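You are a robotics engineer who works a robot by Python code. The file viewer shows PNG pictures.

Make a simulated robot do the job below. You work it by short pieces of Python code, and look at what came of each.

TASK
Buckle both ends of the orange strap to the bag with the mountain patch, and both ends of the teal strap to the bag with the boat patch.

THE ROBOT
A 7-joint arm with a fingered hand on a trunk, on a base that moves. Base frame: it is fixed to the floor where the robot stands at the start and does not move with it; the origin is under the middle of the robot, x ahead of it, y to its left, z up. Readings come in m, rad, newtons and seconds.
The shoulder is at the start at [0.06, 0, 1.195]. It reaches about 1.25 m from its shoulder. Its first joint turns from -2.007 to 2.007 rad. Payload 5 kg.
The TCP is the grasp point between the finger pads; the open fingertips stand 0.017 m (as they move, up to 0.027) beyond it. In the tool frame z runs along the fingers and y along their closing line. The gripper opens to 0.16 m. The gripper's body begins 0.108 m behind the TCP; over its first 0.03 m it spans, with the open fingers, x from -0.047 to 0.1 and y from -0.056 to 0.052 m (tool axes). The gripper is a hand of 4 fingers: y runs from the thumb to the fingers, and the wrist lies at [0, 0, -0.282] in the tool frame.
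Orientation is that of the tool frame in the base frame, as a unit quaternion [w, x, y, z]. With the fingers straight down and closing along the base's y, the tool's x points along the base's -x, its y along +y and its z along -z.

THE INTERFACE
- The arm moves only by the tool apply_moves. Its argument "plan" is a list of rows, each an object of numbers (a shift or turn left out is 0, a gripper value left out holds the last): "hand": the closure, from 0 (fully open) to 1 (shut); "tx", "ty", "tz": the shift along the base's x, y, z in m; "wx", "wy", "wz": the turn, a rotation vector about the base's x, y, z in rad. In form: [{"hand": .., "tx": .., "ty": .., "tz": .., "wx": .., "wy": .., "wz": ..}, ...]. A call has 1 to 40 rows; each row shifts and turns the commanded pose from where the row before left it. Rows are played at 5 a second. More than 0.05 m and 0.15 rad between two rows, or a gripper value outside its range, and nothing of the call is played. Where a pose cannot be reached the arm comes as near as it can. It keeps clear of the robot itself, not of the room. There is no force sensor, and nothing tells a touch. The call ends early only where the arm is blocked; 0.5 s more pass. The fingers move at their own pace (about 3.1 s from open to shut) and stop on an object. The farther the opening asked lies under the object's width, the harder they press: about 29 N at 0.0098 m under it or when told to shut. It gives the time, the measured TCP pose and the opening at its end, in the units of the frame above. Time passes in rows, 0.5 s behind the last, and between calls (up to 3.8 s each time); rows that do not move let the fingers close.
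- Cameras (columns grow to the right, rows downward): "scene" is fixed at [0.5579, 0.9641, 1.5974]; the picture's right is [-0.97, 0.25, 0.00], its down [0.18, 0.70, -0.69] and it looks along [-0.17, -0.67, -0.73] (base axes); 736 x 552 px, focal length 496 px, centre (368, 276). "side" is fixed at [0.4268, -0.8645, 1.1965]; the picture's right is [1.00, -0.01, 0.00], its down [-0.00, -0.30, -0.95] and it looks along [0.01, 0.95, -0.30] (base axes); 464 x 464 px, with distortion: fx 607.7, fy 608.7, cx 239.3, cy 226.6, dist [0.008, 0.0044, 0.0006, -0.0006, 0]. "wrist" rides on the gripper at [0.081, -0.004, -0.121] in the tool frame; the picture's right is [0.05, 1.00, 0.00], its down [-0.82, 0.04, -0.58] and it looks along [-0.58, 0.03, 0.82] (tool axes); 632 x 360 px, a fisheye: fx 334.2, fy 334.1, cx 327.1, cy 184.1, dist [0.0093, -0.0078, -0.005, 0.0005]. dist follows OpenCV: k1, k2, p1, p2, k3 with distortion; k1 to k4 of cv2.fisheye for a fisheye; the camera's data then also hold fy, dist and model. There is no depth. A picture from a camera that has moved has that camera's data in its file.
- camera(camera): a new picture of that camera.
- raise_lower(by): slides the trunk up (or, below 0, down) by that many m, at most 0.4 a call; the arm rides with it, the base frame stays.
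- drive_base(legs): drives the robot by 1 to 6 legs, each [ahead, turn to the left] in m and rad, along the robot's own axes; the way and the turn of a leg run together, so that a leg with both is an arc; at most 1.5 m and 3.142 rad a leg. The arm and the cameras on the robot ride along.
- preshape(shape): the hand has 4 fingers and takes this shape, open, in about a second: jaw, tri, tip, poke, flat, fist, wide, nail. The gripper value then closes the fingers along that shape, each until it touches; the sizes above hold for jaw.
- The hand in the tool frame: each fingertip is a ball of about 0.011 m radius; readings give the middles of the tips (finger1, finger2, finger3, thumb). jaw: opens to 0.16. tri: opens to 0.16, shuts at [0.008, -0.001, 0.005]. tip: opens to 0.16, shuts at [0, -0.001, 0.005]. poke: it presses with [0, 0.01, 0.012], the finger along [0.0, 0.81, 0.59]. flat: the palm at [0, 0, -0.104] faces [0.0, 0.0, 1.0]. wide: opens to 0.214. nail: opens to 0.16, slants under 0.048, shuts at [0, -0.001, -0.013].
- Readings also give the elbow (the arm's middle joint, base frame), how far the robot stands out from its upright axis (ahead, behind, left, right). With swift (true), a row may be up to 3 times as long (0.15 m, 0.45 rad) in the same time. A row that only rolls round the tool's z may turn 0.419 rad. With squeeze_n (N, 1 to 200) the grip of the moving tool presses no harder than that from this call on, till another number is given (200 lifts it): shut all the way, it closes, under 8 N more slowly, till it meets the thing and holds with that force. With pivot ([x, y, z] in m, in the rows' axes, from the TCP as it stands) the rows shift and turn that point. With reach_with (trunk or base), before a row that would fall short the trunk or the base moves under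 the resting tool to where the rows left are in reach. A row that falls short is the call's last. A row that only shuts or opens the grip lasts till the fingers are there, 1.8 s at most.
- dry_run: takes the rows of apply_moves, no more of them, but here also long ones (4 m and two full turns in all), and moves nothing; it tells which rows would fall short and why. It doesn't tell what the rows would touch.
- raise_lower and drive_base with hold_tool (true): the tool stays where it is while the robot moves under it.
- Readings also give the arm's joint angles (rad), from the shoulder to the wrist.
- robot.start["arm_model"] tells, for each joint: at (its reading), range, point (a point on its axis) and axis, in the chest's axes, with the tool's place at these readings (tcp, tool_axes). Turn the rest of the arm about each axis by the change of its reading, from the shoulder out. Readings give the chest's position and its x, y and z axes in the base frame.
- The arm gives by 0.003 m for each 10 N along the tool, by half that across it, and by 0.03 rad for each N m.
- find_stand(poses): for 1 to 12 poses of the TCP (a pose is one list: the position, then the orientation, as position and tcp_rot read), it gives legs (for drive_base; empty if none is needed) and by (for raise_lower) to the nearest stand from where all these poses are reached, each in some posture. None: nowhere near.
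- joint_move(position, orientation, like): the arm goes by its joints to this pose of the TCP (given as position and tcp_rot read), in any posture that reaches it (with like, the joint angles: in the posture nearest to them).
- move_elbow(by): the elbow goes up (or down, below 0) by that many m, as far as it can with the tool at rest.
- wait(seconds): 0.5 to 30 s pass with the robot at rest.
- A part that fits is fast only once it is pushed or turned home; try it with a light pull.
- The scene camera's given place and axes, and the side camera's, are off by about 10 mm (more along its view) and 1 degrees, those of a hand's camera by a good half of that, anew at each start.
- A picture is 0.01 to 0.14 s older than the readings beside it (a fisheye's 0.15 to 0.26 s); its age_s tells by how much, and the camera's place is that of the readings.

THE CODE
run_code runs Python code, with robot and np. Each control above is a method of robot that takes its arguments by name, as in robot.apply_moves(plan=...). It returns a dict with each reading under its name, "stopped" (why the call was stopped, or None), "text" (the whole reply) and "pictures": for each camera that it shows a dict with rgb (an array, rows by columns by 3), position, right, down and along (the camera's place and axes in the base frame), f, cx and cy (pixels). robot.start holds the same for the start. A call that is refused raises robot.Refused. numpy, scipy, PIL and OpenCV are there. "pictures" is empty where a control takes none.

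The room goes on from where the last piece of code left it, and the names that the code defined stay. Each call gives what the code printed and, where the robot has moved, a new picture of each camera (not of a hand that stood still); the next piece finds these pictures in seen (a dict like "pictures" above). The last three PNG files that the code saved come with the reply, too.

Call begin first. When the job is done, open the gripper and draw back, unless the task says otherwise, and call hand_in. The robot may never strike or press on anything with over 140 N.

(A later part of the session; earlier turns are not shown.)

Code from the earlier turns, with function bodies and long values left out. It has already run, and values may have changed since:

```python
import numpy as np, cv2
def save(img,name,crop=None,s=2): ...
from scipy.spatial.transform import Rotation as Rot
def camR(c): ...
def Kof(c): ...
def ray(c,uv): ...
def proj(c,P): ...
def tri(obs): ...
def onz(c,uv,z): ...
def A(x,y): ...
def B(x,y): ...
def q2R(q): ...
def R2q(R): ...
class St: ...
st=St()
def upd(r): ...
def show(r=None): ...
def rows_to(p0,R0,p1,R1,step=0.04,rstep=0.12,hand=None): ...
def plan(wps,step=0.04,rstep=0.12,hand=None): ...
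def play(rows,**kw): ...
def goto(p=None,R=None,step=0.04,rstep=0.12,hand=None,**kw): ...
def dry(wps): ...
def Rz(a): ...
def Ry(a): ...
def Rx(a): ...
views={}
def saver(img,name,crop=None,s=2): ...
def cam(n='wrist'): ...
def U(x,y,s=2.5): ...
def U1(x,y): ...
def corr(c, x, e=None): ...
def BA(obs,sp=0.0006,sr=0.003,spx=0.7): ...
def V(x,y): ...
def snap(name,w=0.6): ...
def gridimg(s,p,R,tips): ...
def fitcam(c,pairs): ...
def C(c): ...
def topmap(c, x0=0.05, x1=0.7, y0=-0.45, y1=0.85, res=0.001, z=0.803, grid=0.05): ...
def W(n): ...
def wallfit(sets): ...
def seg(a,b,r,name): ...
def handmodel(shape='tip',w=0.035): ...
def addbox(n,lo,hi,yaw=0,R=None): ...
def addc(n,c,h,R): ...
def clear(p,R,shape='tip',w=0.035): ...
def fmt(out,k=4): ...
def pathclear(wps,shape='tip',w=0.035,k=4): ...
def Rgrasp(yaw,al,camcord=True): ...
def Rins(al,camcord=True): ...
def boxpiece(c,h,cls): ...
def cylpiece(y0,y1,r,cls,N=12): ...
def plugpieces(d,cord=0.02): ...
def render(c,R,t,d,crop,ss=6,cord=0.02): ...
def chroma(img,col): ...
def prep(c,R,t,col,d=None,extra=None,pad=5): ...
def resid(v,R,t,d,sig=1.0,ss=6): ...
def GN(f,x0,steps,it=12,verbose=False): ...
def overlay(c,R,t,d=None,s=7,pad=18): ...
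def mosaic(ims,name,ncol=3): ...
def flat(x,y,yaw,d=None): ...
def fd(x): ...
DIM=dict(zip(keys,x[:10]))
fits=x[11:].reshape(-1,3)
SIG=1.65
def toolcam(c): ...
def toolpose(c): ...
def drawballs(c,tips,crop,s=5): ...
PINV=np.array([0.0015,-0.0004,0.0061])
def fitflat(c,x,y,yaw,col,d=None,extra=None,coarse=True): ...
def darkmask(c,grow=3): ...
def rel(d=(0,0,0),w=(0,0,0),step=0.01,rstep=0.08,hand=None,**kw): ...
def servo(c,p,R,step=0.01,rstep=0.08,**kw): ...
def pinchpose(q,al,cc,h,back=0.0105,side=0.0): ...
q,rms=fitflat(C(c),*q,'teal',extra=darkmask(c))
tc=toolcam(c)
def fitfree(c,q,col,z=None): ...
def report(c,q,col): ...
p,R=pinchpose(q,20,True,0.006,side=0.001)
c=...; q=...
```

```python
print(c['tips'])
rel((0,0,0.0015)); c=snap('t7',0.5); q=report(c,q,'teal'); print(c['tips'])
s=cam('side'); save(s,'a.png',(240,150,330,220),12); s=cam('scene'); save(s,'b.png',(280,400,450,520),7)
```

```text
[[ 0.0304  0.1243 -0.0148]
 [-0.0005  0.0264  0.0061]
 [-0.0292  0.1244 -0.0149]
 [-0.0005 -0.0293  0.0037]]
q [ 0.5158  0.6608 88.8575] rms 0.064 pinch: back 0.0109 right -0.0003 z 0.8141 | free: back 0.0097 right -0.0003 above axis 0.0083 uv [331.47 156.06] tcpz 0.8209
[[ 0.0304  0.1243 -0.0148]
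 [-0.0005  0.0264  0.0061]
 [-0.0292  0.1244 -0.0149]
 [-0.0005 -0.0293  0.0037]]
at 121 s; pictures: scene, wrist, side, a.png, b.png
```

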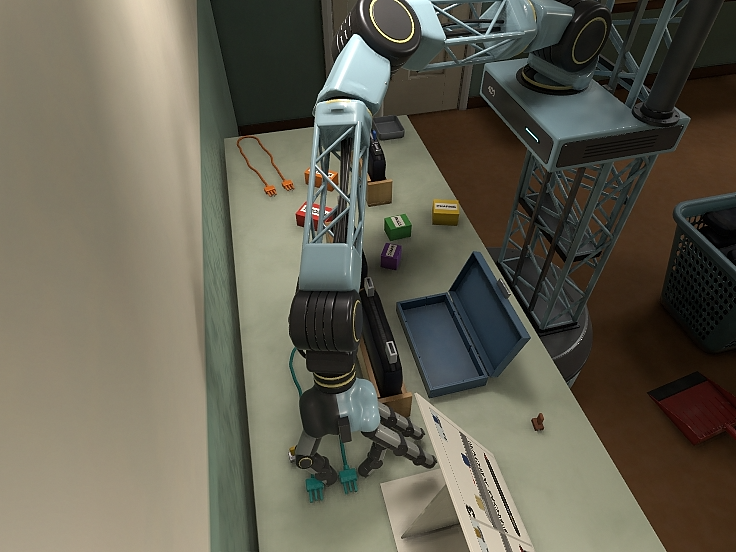

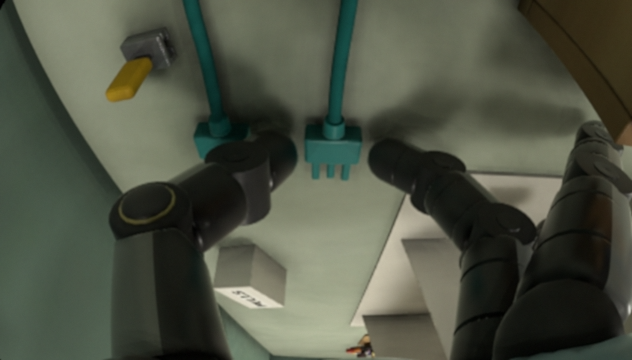

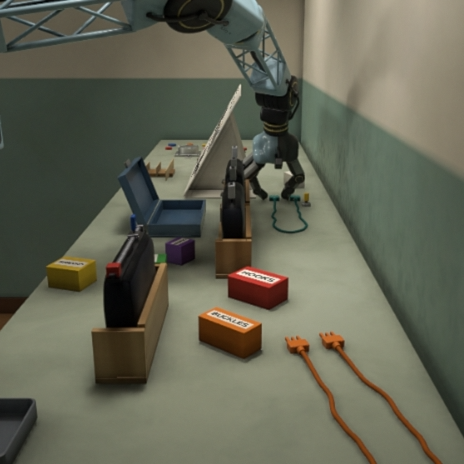

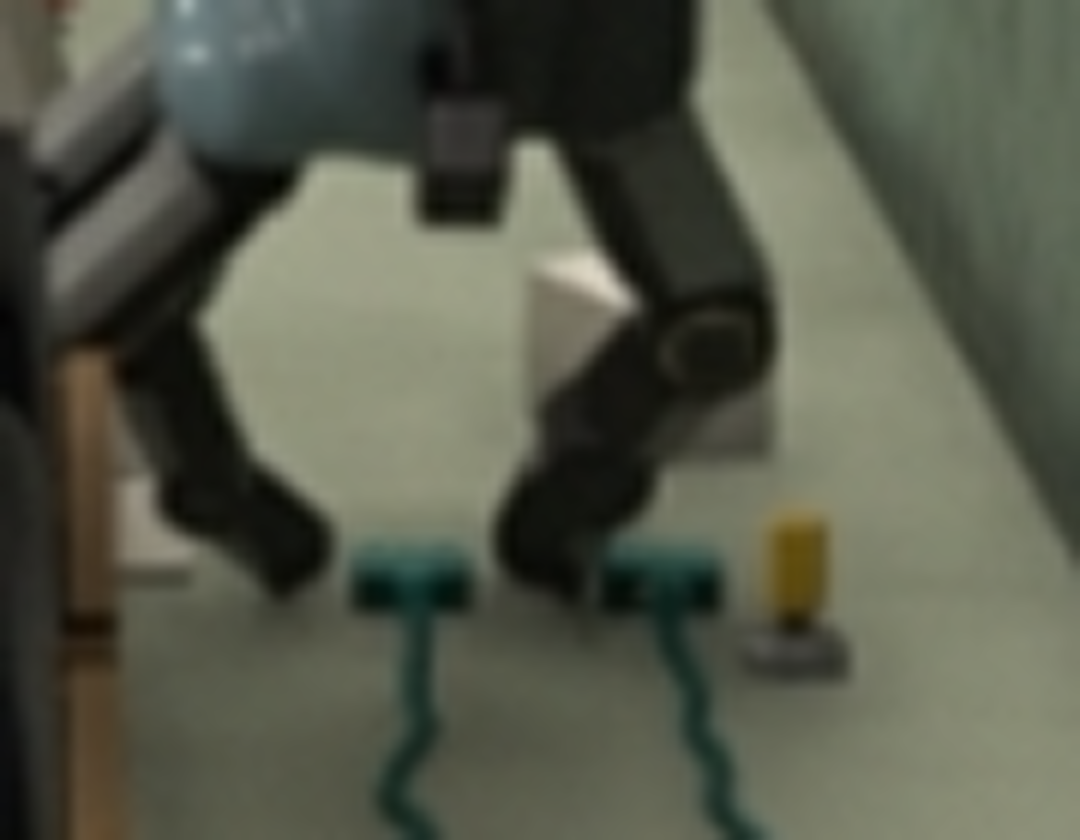

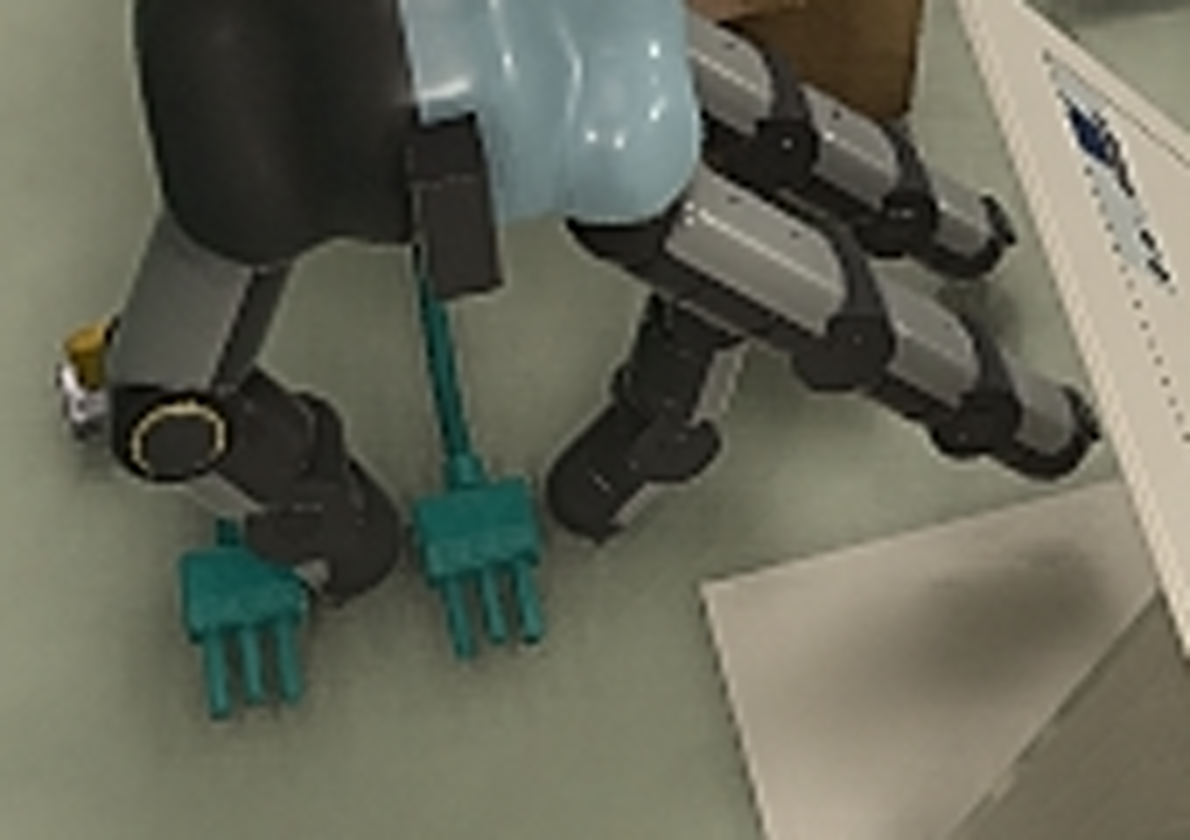

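```python
rel((0,0,0.001))
play([{'hand':1.0}]+[{}]*6,squeeze_n=12); c1=snap('g1',0.5); show()
rel((0,0,0.014),step=0.003); c2=snap('g2',0.8); show()
mosaic([cv2.resize(x['rgb'][80:220,230:430],None,fx=4.5,fy=4.5,interpolation=cv2.INTER_CUBIC) for x in (c1,c2)],'a.png',2)
s=cam('side'); save(s,'b.png',(240,150,330,220),10)
```

```text
t 123.9 pos [0.5158, 0.6502, 0.8202] q [0.124, -0.687, 0.706, 0.119] w 0.0208 stopped None
  j [-0.278, 1.34, 0.909, 1.176, -0.908, 0.761, -1.951] elbow [0.3441, 0.1721, 1.2798] tips [[0.0303, 0.1105, -0.0052], [-0.0005, 0.0205, 0.0067], [-0.03, 0.1108, -0.0043], [-0.0001, -0.0235, 0.0042]]
t 126.2 pos [0.5169, 0.65, 0.8333] q [0.123, -0.687, 0.706, 0.12] w 0.0121 stopped None
  j [-0.272, 1.325, 0.916, 1.182, -0.899, 0.773, -1.953] elbow [0.3434, 0.1668, 1.2882] tips [[0.0301, 0.0989, 0.0023], [-0.0004, 0.0142, 0.0046], [-0.0306, 0.0984, 0.0028], [0.0002, -0.0188, 0.0042]]
at 126 s; pictures: scene, wrist, side, a.png, b.png
```

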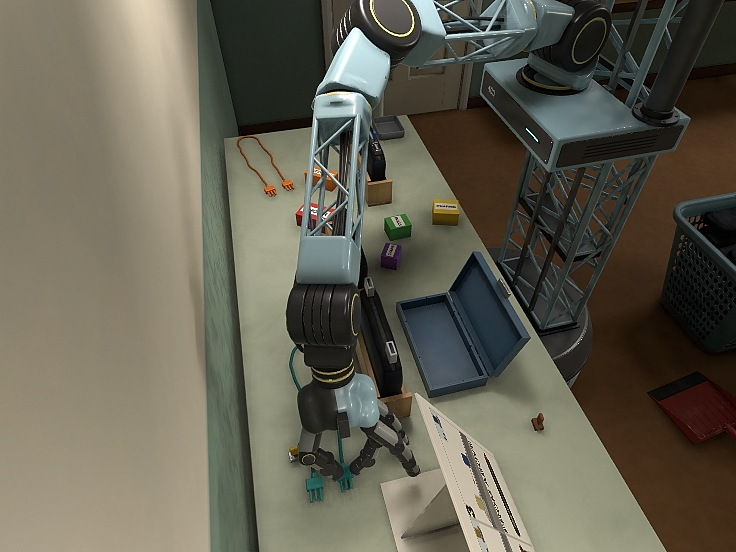

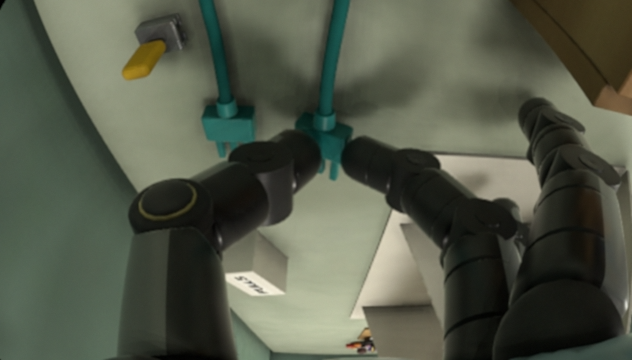

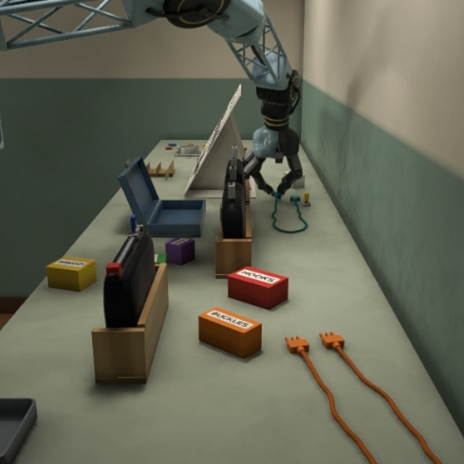

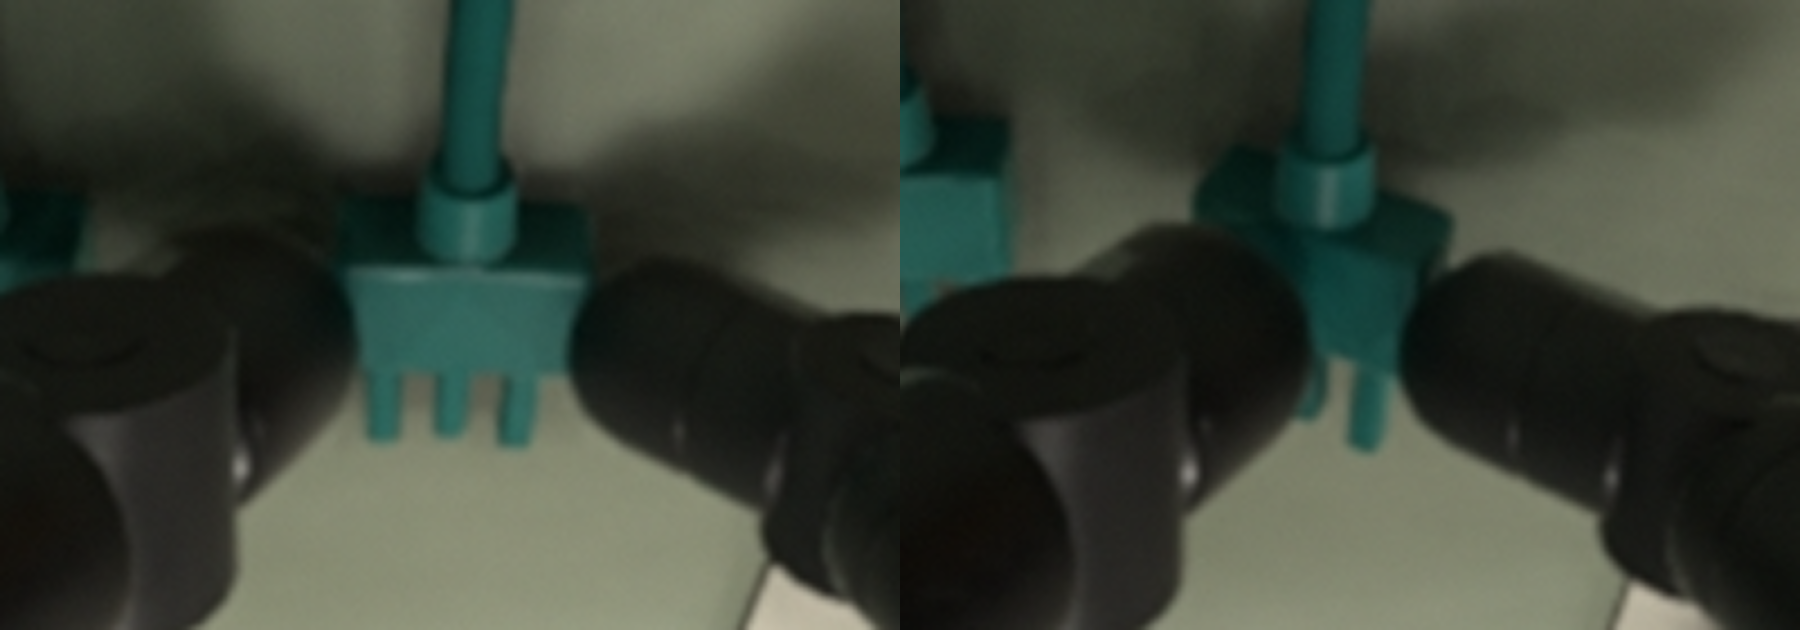

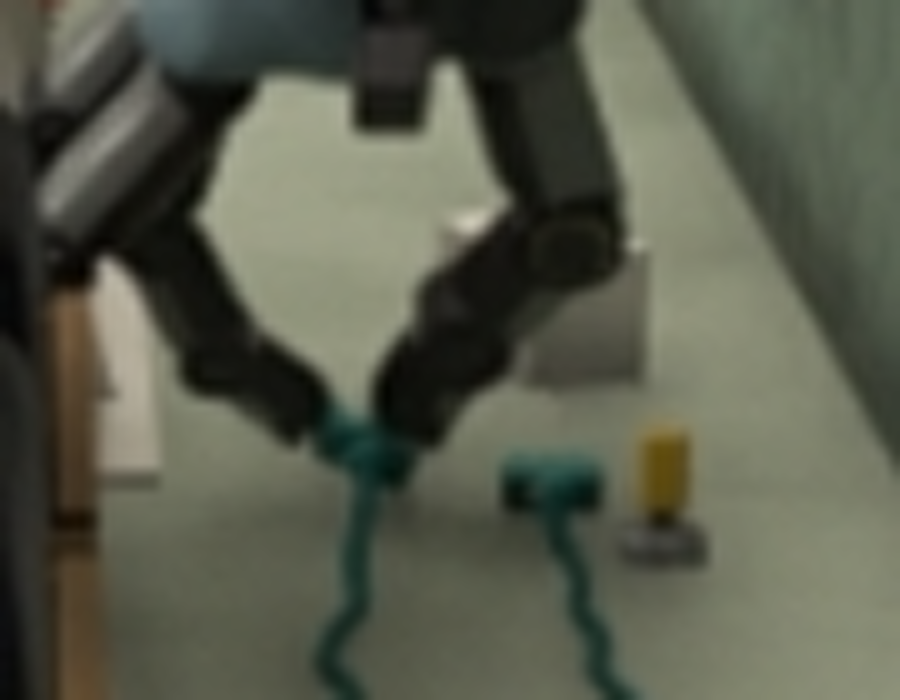

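```python
def wz(c,crop=(230,80,430,220),s=4.5): 
    im=cv2.resize(np.ascontiguousarray(c['rgb'][crop[1]:crop[3],crop[0]:crop[2]]),None,fx=s,fy=s,interpolation=cv2.INTER_CUBIC); return (255*(im/255.)**0.75).astype(np.uint8)
def zoom(n,P,half=35,s=10):
    c=cam(n); u,v=proj(C(c),P)[0].astype(int); H,Wd=c['rgb'].shape[:2]
    return wz(c,(max(0,u-half),max(0,v-half),min(Wd,u+half),min(H,v+half)),s)
c1=snap('g3',2.0); show()
mosaic([wz(c1),zoom('side',st.p,30,10),zoom('scene',st.p,45,7)],'a.png',2)
```

```text
t 128.2 pos [0.5169, 0.65, 0.8333] q [0.123, -0.687, 0.706, 0.12] w 0.0121 stopped None
  j [-0.272, 1.325, 0.916, 1.182, -0.899, 0.773, -1.953] elbow [0.3434, 0.1668, 1.2882] tips [[0.0301, 0.0989, 0.0023], [-0.0004, 0.0142, 0.0046], [-0.0306, 0.0984, 0.0028], [0.0002, -0.0188, 0.0042]]
at 128 s; pictures: scene, wrist, side, a.png
```

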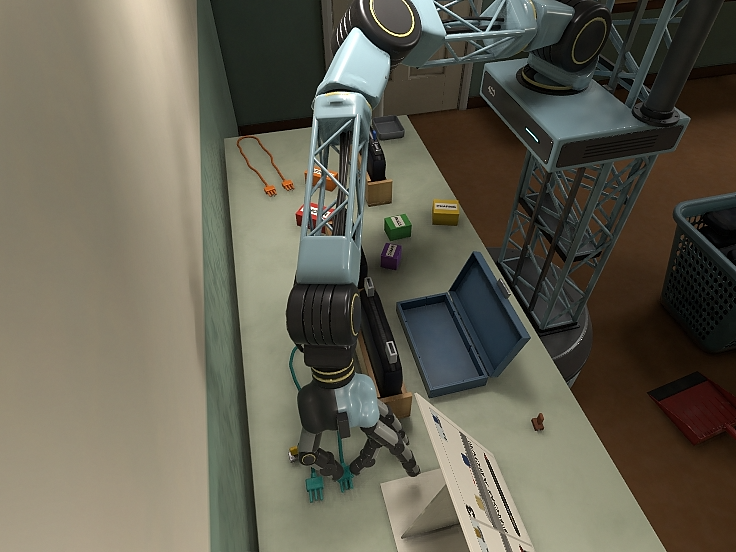

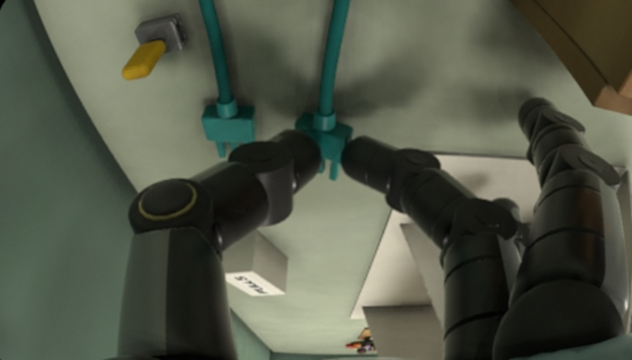

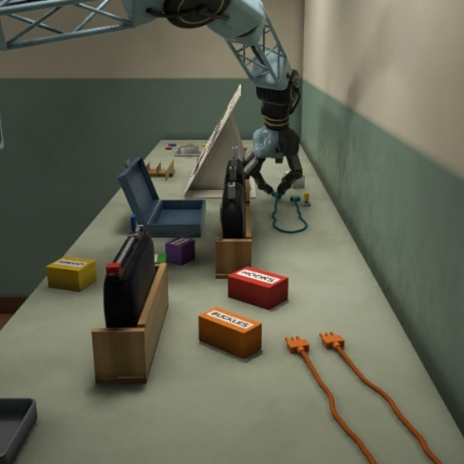

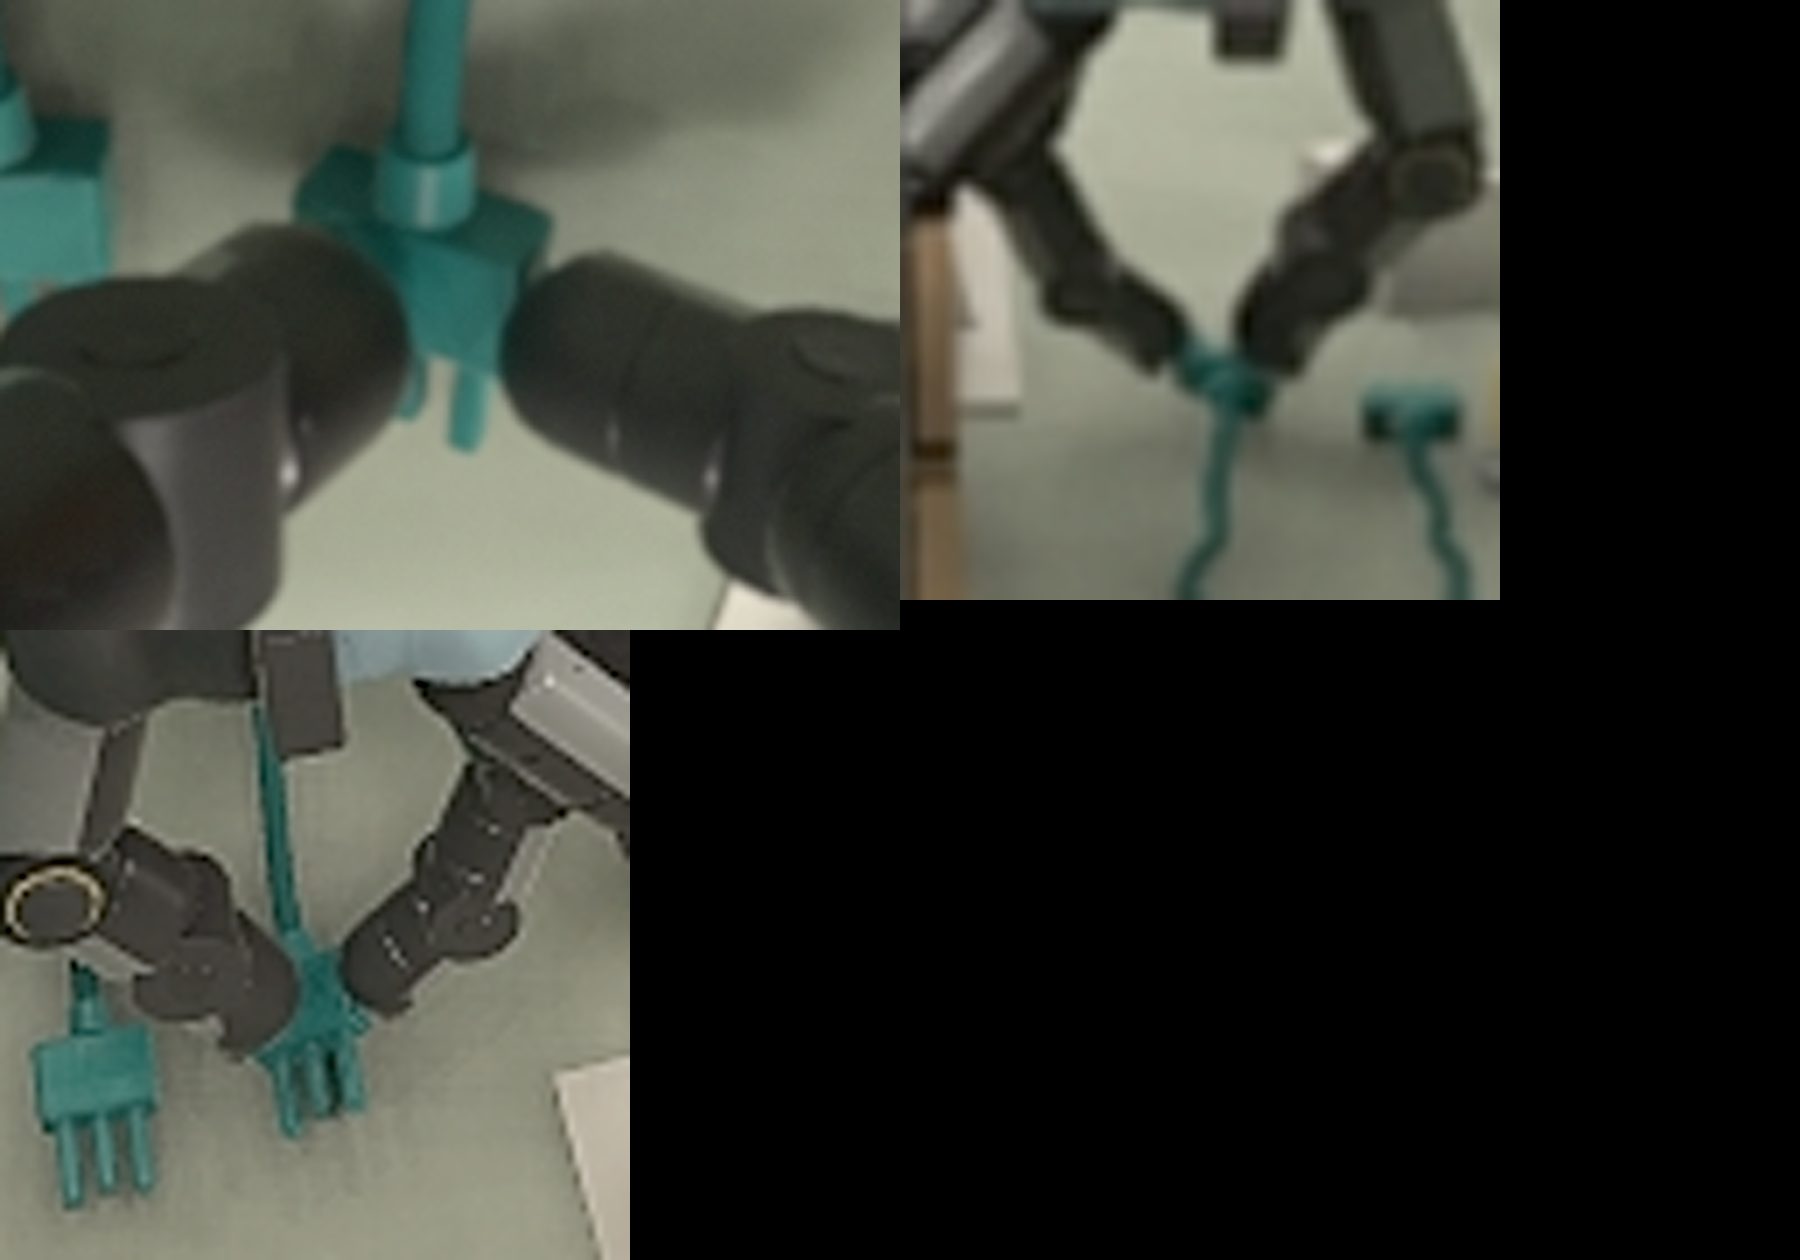

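```python
def fit6(cams,R,t,col,masks=None,pri=None,coarse=True,it=12):
    masks=masks or [darkmask(c) for c in cams]
    for sig,pad in(((2.8,10),(SIG,5)) if coarse else ((SIG,5),)):
        vs=[prep(c,R,t,col,extra=m,pad=pad) for c,m in zip(cams,masks)]
        if sig>2:
            for v in vs: v['f']=cv2.GaussianBlur(v['f'],(0,0),2.2)
        def f(x):
            R_=R@Rot.from_rotvec(x[3:]).as_matrix(); r=[resid(v,R_,t+x[:3],DIM,sig) for v in vs]
            if pri is not None: r.append(pri(R_,t+x[:3]))
            return np.concatenate(r)
        x,sd,rms=GN(f,np.zeros(6),[3e-4]*3+[0.015]*3,it); t=t+x[:3]; R=R@Rot.from_rotvec(x[3:]).as_matrix()
    return R,t,sd,rms
for n,roll,dz in (('g1',0,0),('g3',30,0.005)):
    c=views[n]; Rp,tp_=flat(*q); Rp=Rp@Ry(roll); tp_=tp_+[0.001,0,dz]
    Rp,tp_,sdv,rms=fit6([C(c)],Rp,tp_,'teal'); p0,R_=toolpose(c)
    print(n,tp_,Rot.from_matrix(Rp).as_euler('ZXY',degrees=True),sdv,rms)
    off=np.array([0.0015,0.0006,0.0011])
    for i in (1,3): print('  ball in plug frame',Rp.T@(p0+R_@(c['tips'][i]+off)-tp_))
    views[n]['ov']=overlay(C(c),Rp,tp_,pad=30)
mosaic([views[n]['ov'] for n in('g1','g3')],'a.png')
```

```text
g1 [0.5174 0.6602 0.8043] [-1.5339 -1.062  -1.1653] [0.     0.0003 0.0003 0.0034 0.0058 0.0015] 0.07166234785616625
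  ball in plug frame [-0.0217 -0.0099  0.0084]
  ball in plug frame [ 0.0223 -0.0112  0.0097]
g3 [0.5197 0.6415 0.8279] [-2.2679 -4.3674 54.5753] [0.0001 0.0013 0.0012 0.0069 0.0117 0.011 ] 0.1737283981609193
  ball in plug frame [-0.0126  0.0081 -0.0146]
  ball in plug frame [0.0065 0.0078 0.0124]
at 128 s; pictures: a.png
```

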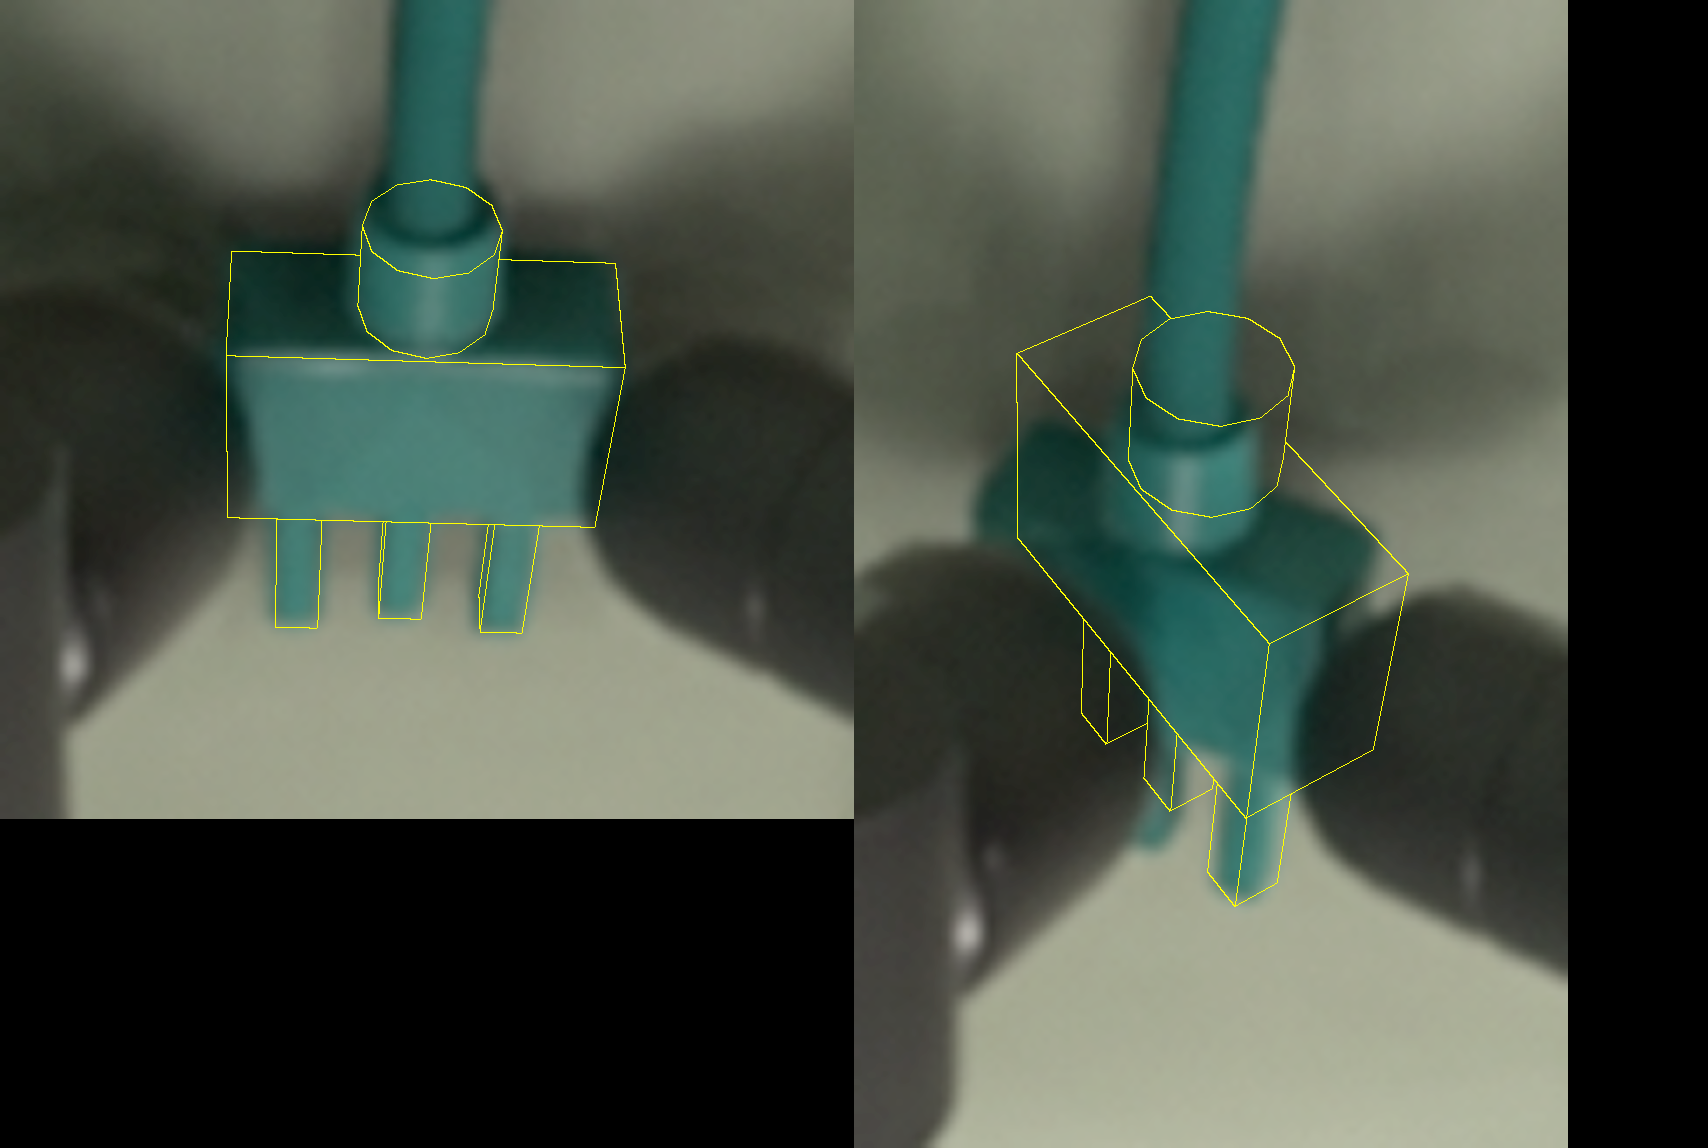

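```python
play([{'tz':-0.003,'hand':0.90},{'tz':-0.003,'hand':0.85},{'tz':-0.002,'hand':0.80},{'hand':0.78}]+[{}]*3)
rel((0.012,0,0.04))
R=Rgrasp(89,3); goto([0.53,0.648,0.865],R,step=0.01,rstep=0.06); print(fmt(clear(st.p,st.R,w=0.16)))
upd(robot.preshape(shape='nail')); play([{'hand':0.78}]+[{}]*3,squeeze_n=200)
c=snap('n1'); show()
q,rms=fitflat(C(c),0.518,0.660,89,'teal',extra=darkmask(c)); print(q,rms)
q1,rms=fitflat(C(c),0.570,0.660,89,'teal',extra=darkmask(c)); print(q1,rms)
mosaic([overlay(C(c),*flat(*q)),overlay(C(c),*flat(*q1)),drawballs(c,c['tips']+off,(200,100,460,220),3)],'a.png')
```

```text
standM 0.030(sparetip), wall 0.036(thumb), bagM 0.038(spare), slider 0.039(thumbtip)
t 139.1 pos [0.5305, 0.6488, 0.8648] q [0.021, -0.701, 0.712, 0.018] w 0.0352 stopped None
  j [-0.45, 1.347, 0.869, 0.88, -0.895, 1.169, -2.0] elbow [0.3096, 0.2464, 1.2797] tips [[0.0304, 0.122, -0.0125], [-0.0004, 0.0273, -0.012], [-0.0296, 0.1238, -0.0148], [-0.0008, -0.0309, -0.0133]]
[ 0.5183  0.6612 87.5108] 0.052074825359159145
[ 0.573   0.6594 84.8821] 0.04897423219321871
at 139 s; pictures: scene, wrist, side
```

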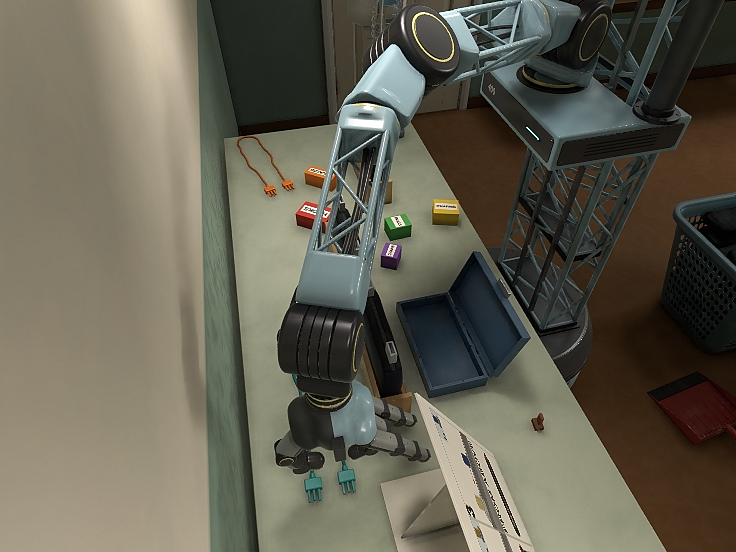

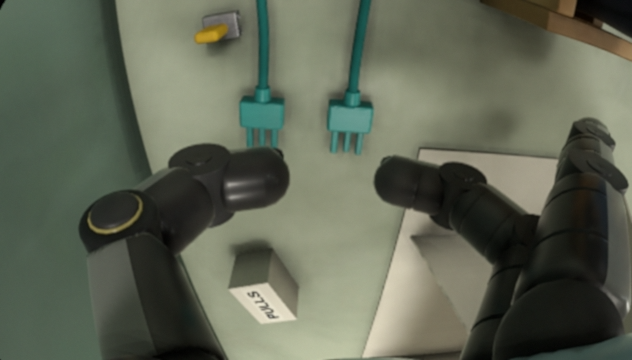

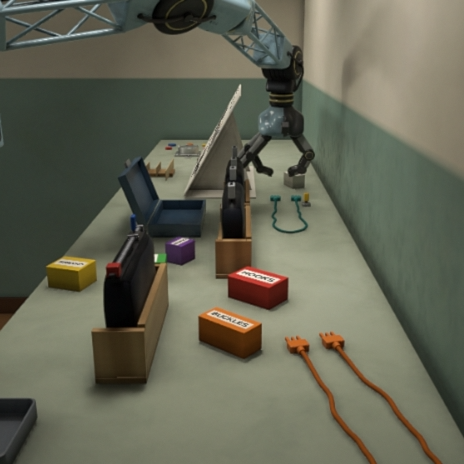

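```python
mosaic([drawballs(c,c['tips']+off,(200,100,460,220),5)],'nail.png')
upd(robot.preshape(shape='tip')); play([{'hand':0.795}]+[{}]*3)
c=snap('n2'); q=report(c,q,'teal')
p,R=pinchpose(q,4,True,0.012); print(fmt(clear(p,R)))
servo(c,p,R,step=0.008); c=snap('n3'); q=report(c,q,'teal'); show()
p2,R2=pinchpose([0.482,0.638,90],4,True,0.003); print(fmt(clear(p2,R2),5))
```

```text
q [ 0.5183  0.6612 87.4508] rms 0.056 pinch: back 0.0142 right 0.0114 z 0.8595 | free: back 0.0142 right 0.0114 above axis 0.0548 uv [348.33 128.66] tcpz 0.8647
boardbase 0.025(fingertip), table 0.028(finger), standM 0.032(spare), board 0.034(wrist)
q [ 0.519   0.6604 87.7151] rms 0.060 pinch: back 0.0102 right -0.0003 z 0.8221 | free: back 0.0095 right -0.0004 above axis 0.0163 uv [330.88 153.86] tcpz 0.8295
t 145.9 pos [0.5181, 0.6516, 0.8295] q [0.024, -0.69, 0.723, 0.023] w 0.0331 stopped None
  j [-0.454, 1.374, 0.85, 0.906, -0.897, 1.108, -1.951] elbow [0.3108, 0.248, 1.2667] tips [[0.0304, 0.122, -0.0125], [-0.0006, 0.0264, 0.0055], [-0.0297, 0.1209, -0.0113], [0.0003, -0.0292, 0.0037]]
standM 0.003(spare), bagM 0.011(palm), table 0.019(finger), board 0.023(wrist), boardbase 0.028(sparetip)
at 146 s; pictures: scene, wrist, side, nail.png
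```

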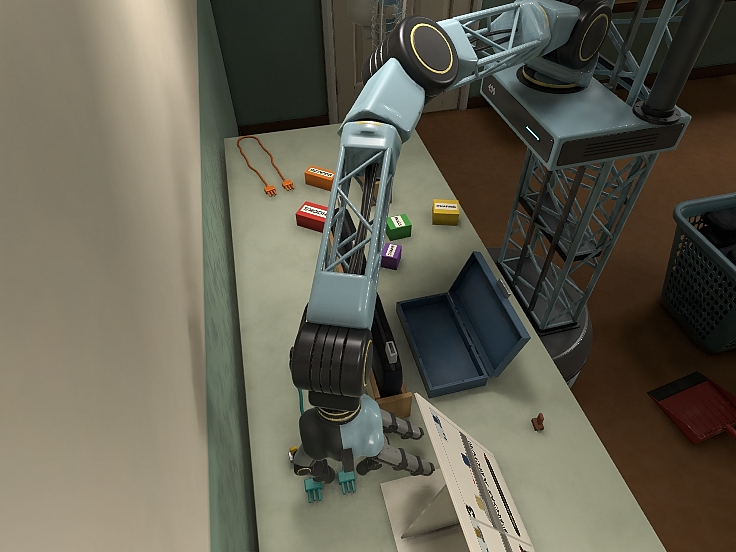

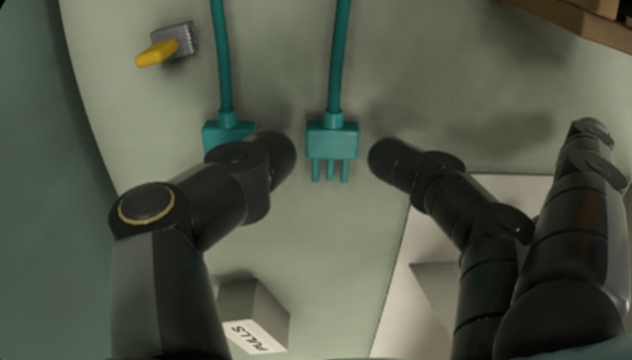

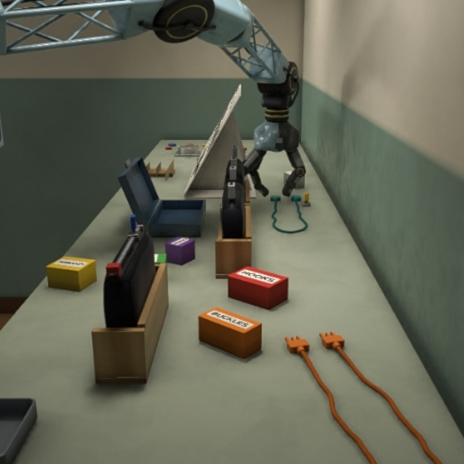

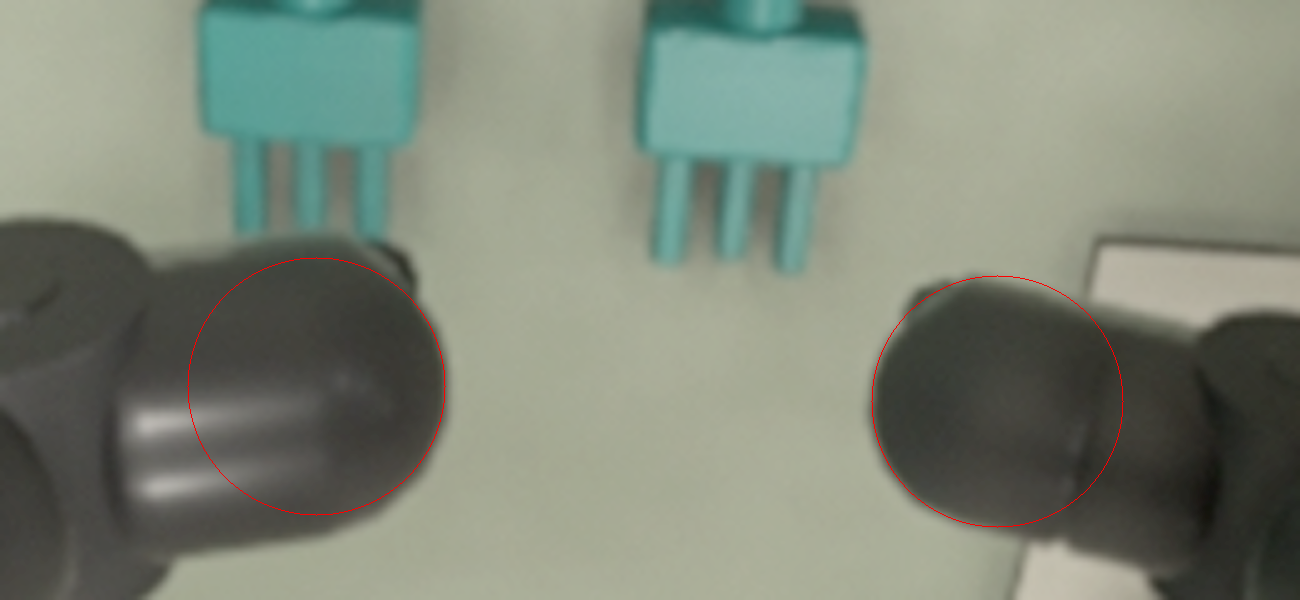

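```python
def touchdown(q,col,first,n=8,dz=0.001,name='td'):
    rel((0,0,-first),step=0.003); c=snap(name,0.5); q=report(c,q,col); uv=proj(C(c),flat(*q)[1])[0]
    for i in range(n):
        rel((0,0,-dz)); c=snap(name,0.5); q=report(c,q,col); uv2=proj(C(c),flat(*q)[1])[0]
        if abs(uv2[1]-uv[1])<0.45*dz*1000*0.9: break
        uv=uv2
    return q,c
q,c=touchdown(q,'teal',0.005)
```

```text
q [ 0.5182  0.6597 87.7517] rms 0.056 pinch: back 0.0107 right -0.0004 z 0.8178 | free: back 0.0101 right -0.0004 above axis 0.0120 uv [330.84 159.36] tcpz 0.8242
q [ 0.5189  0.66   87.8052] rms 0.054 pinch: back 0.0102 right -0.0013 z 0.8174 | free: back 0.0096 right -0.0013 above axis 0.0117 uv [329.2  158.77] tcpz 0.8246
q [ 0.519   0.6604 87.7735] rms 0.062 pinch: back 0.0107 right -0.0002 z 0.8168 | free: back 0.0093 right -0.0003 above axis 0.0100 uv [331.17 160.36] tcpz 0.8226
q [ 0.5193  0.6606 87.6352] rms 0.063 pinch: back 0.0106 right -0.0005 z 0.8147 | free: back 0.0094 right -0.0006 above axis 0.0081 uv [330.63 162.67] tcpz 0.8207
q [ 0.5184  0.6601 87.6966] rms 0.065 pinch: back 0.0102 right -0.0005 z 0.8131 | free: back 0.0093 right -0.0005 above axis 0.0070 uv [330.78 163.78] tcpz 0.8194
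q [ 0.5184  0.6602 87.7013] rms 0.065 pinch: back 0.0103 right -0.0005 z 0.8132 | free: back 0.0092 right -0.0006 above axis 0.0069 uv [330.76 163.82] tcpz 0.8194
at 152 s; pictures: scene, wrist, side
```

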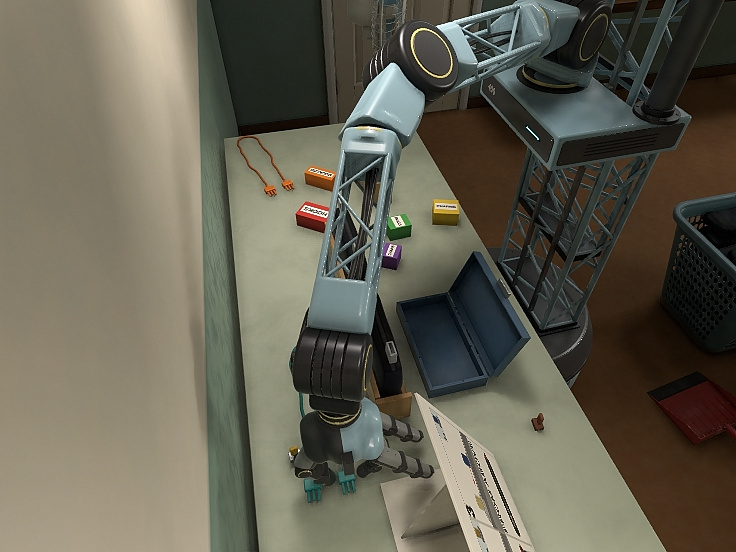

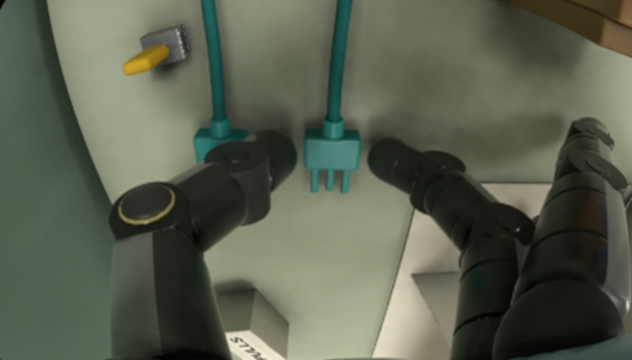

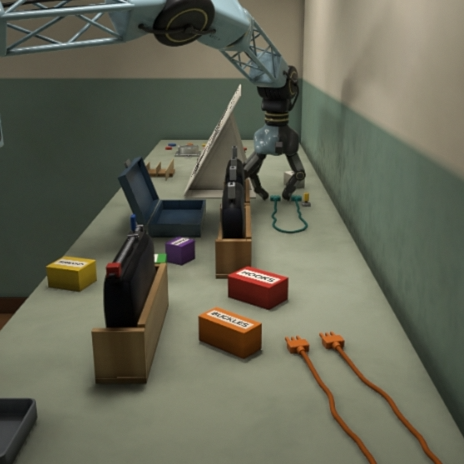

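```python
play([{'hand':1.0}]+[{}]*8,squeeze_n=4); c1=snap('g1',0.8); show()
rel((0,0,0.009),step=0.003); c2=snap('g2',0.6); show()
c3=snap('g3',2.5); show()
mosaic([wz(x,(260,90,400,220),4.5) for x in (c1,c2,c3)],'a.png',3)
```

```text
t 155.4 pos [0.5175, 0.6513, 0.8187] q [0.024, -0.691, 0.722, 0.024] w 0.0237 stopped None
  j [-0.459, 1.384, 0.843, 0.902, -0.899, 1.1, -1.951] elbow [0.3093, 0.2514, 1.26] tips [[0.0296, 0.1146, -0.0051], [0.0, 0.0224, 0.0066], [-0.0297, 0.1053, -0.001], [0.0002, -0.024, 0.0031]]
t 157.1 pos [0.5166, 0.6509, 0.8288] q [0.024, -0.691, 0.722, 0.024] w 0.0237 stopped None
  j [-0.454, 1.372, 0.845, 0.911, -0.894, 1.105, -1.95] elbow [0.3098, 0.2482, 1.2663] tips [[0.0296, 0.1146, -0.0051], [0.0, 0.0224, 0.0066], [-0.0297, 0.1053, -0.001], [0.0002, -0.024, 0.0031]]
t 159.6 pos [0.5166, 0.6509, 0.8287] q [0.024, -0.691, 0.722, 0.024] w 0.0237 stopped None
  j [-0.454, 1.372, 0.845, 0.913, -0.894, 1.105, -1.95] elbow [0.3098, 0.2482, 1.2663] tips [[0.0296, 0.1146, -0.0051], [0.0, 0.0224, 0.0066], [-0.0297, 0.1053, -0.001], [0.0002, -0.024, 0.0031]]
at 160 s; pictures: scene, wrist, side, a.png
```

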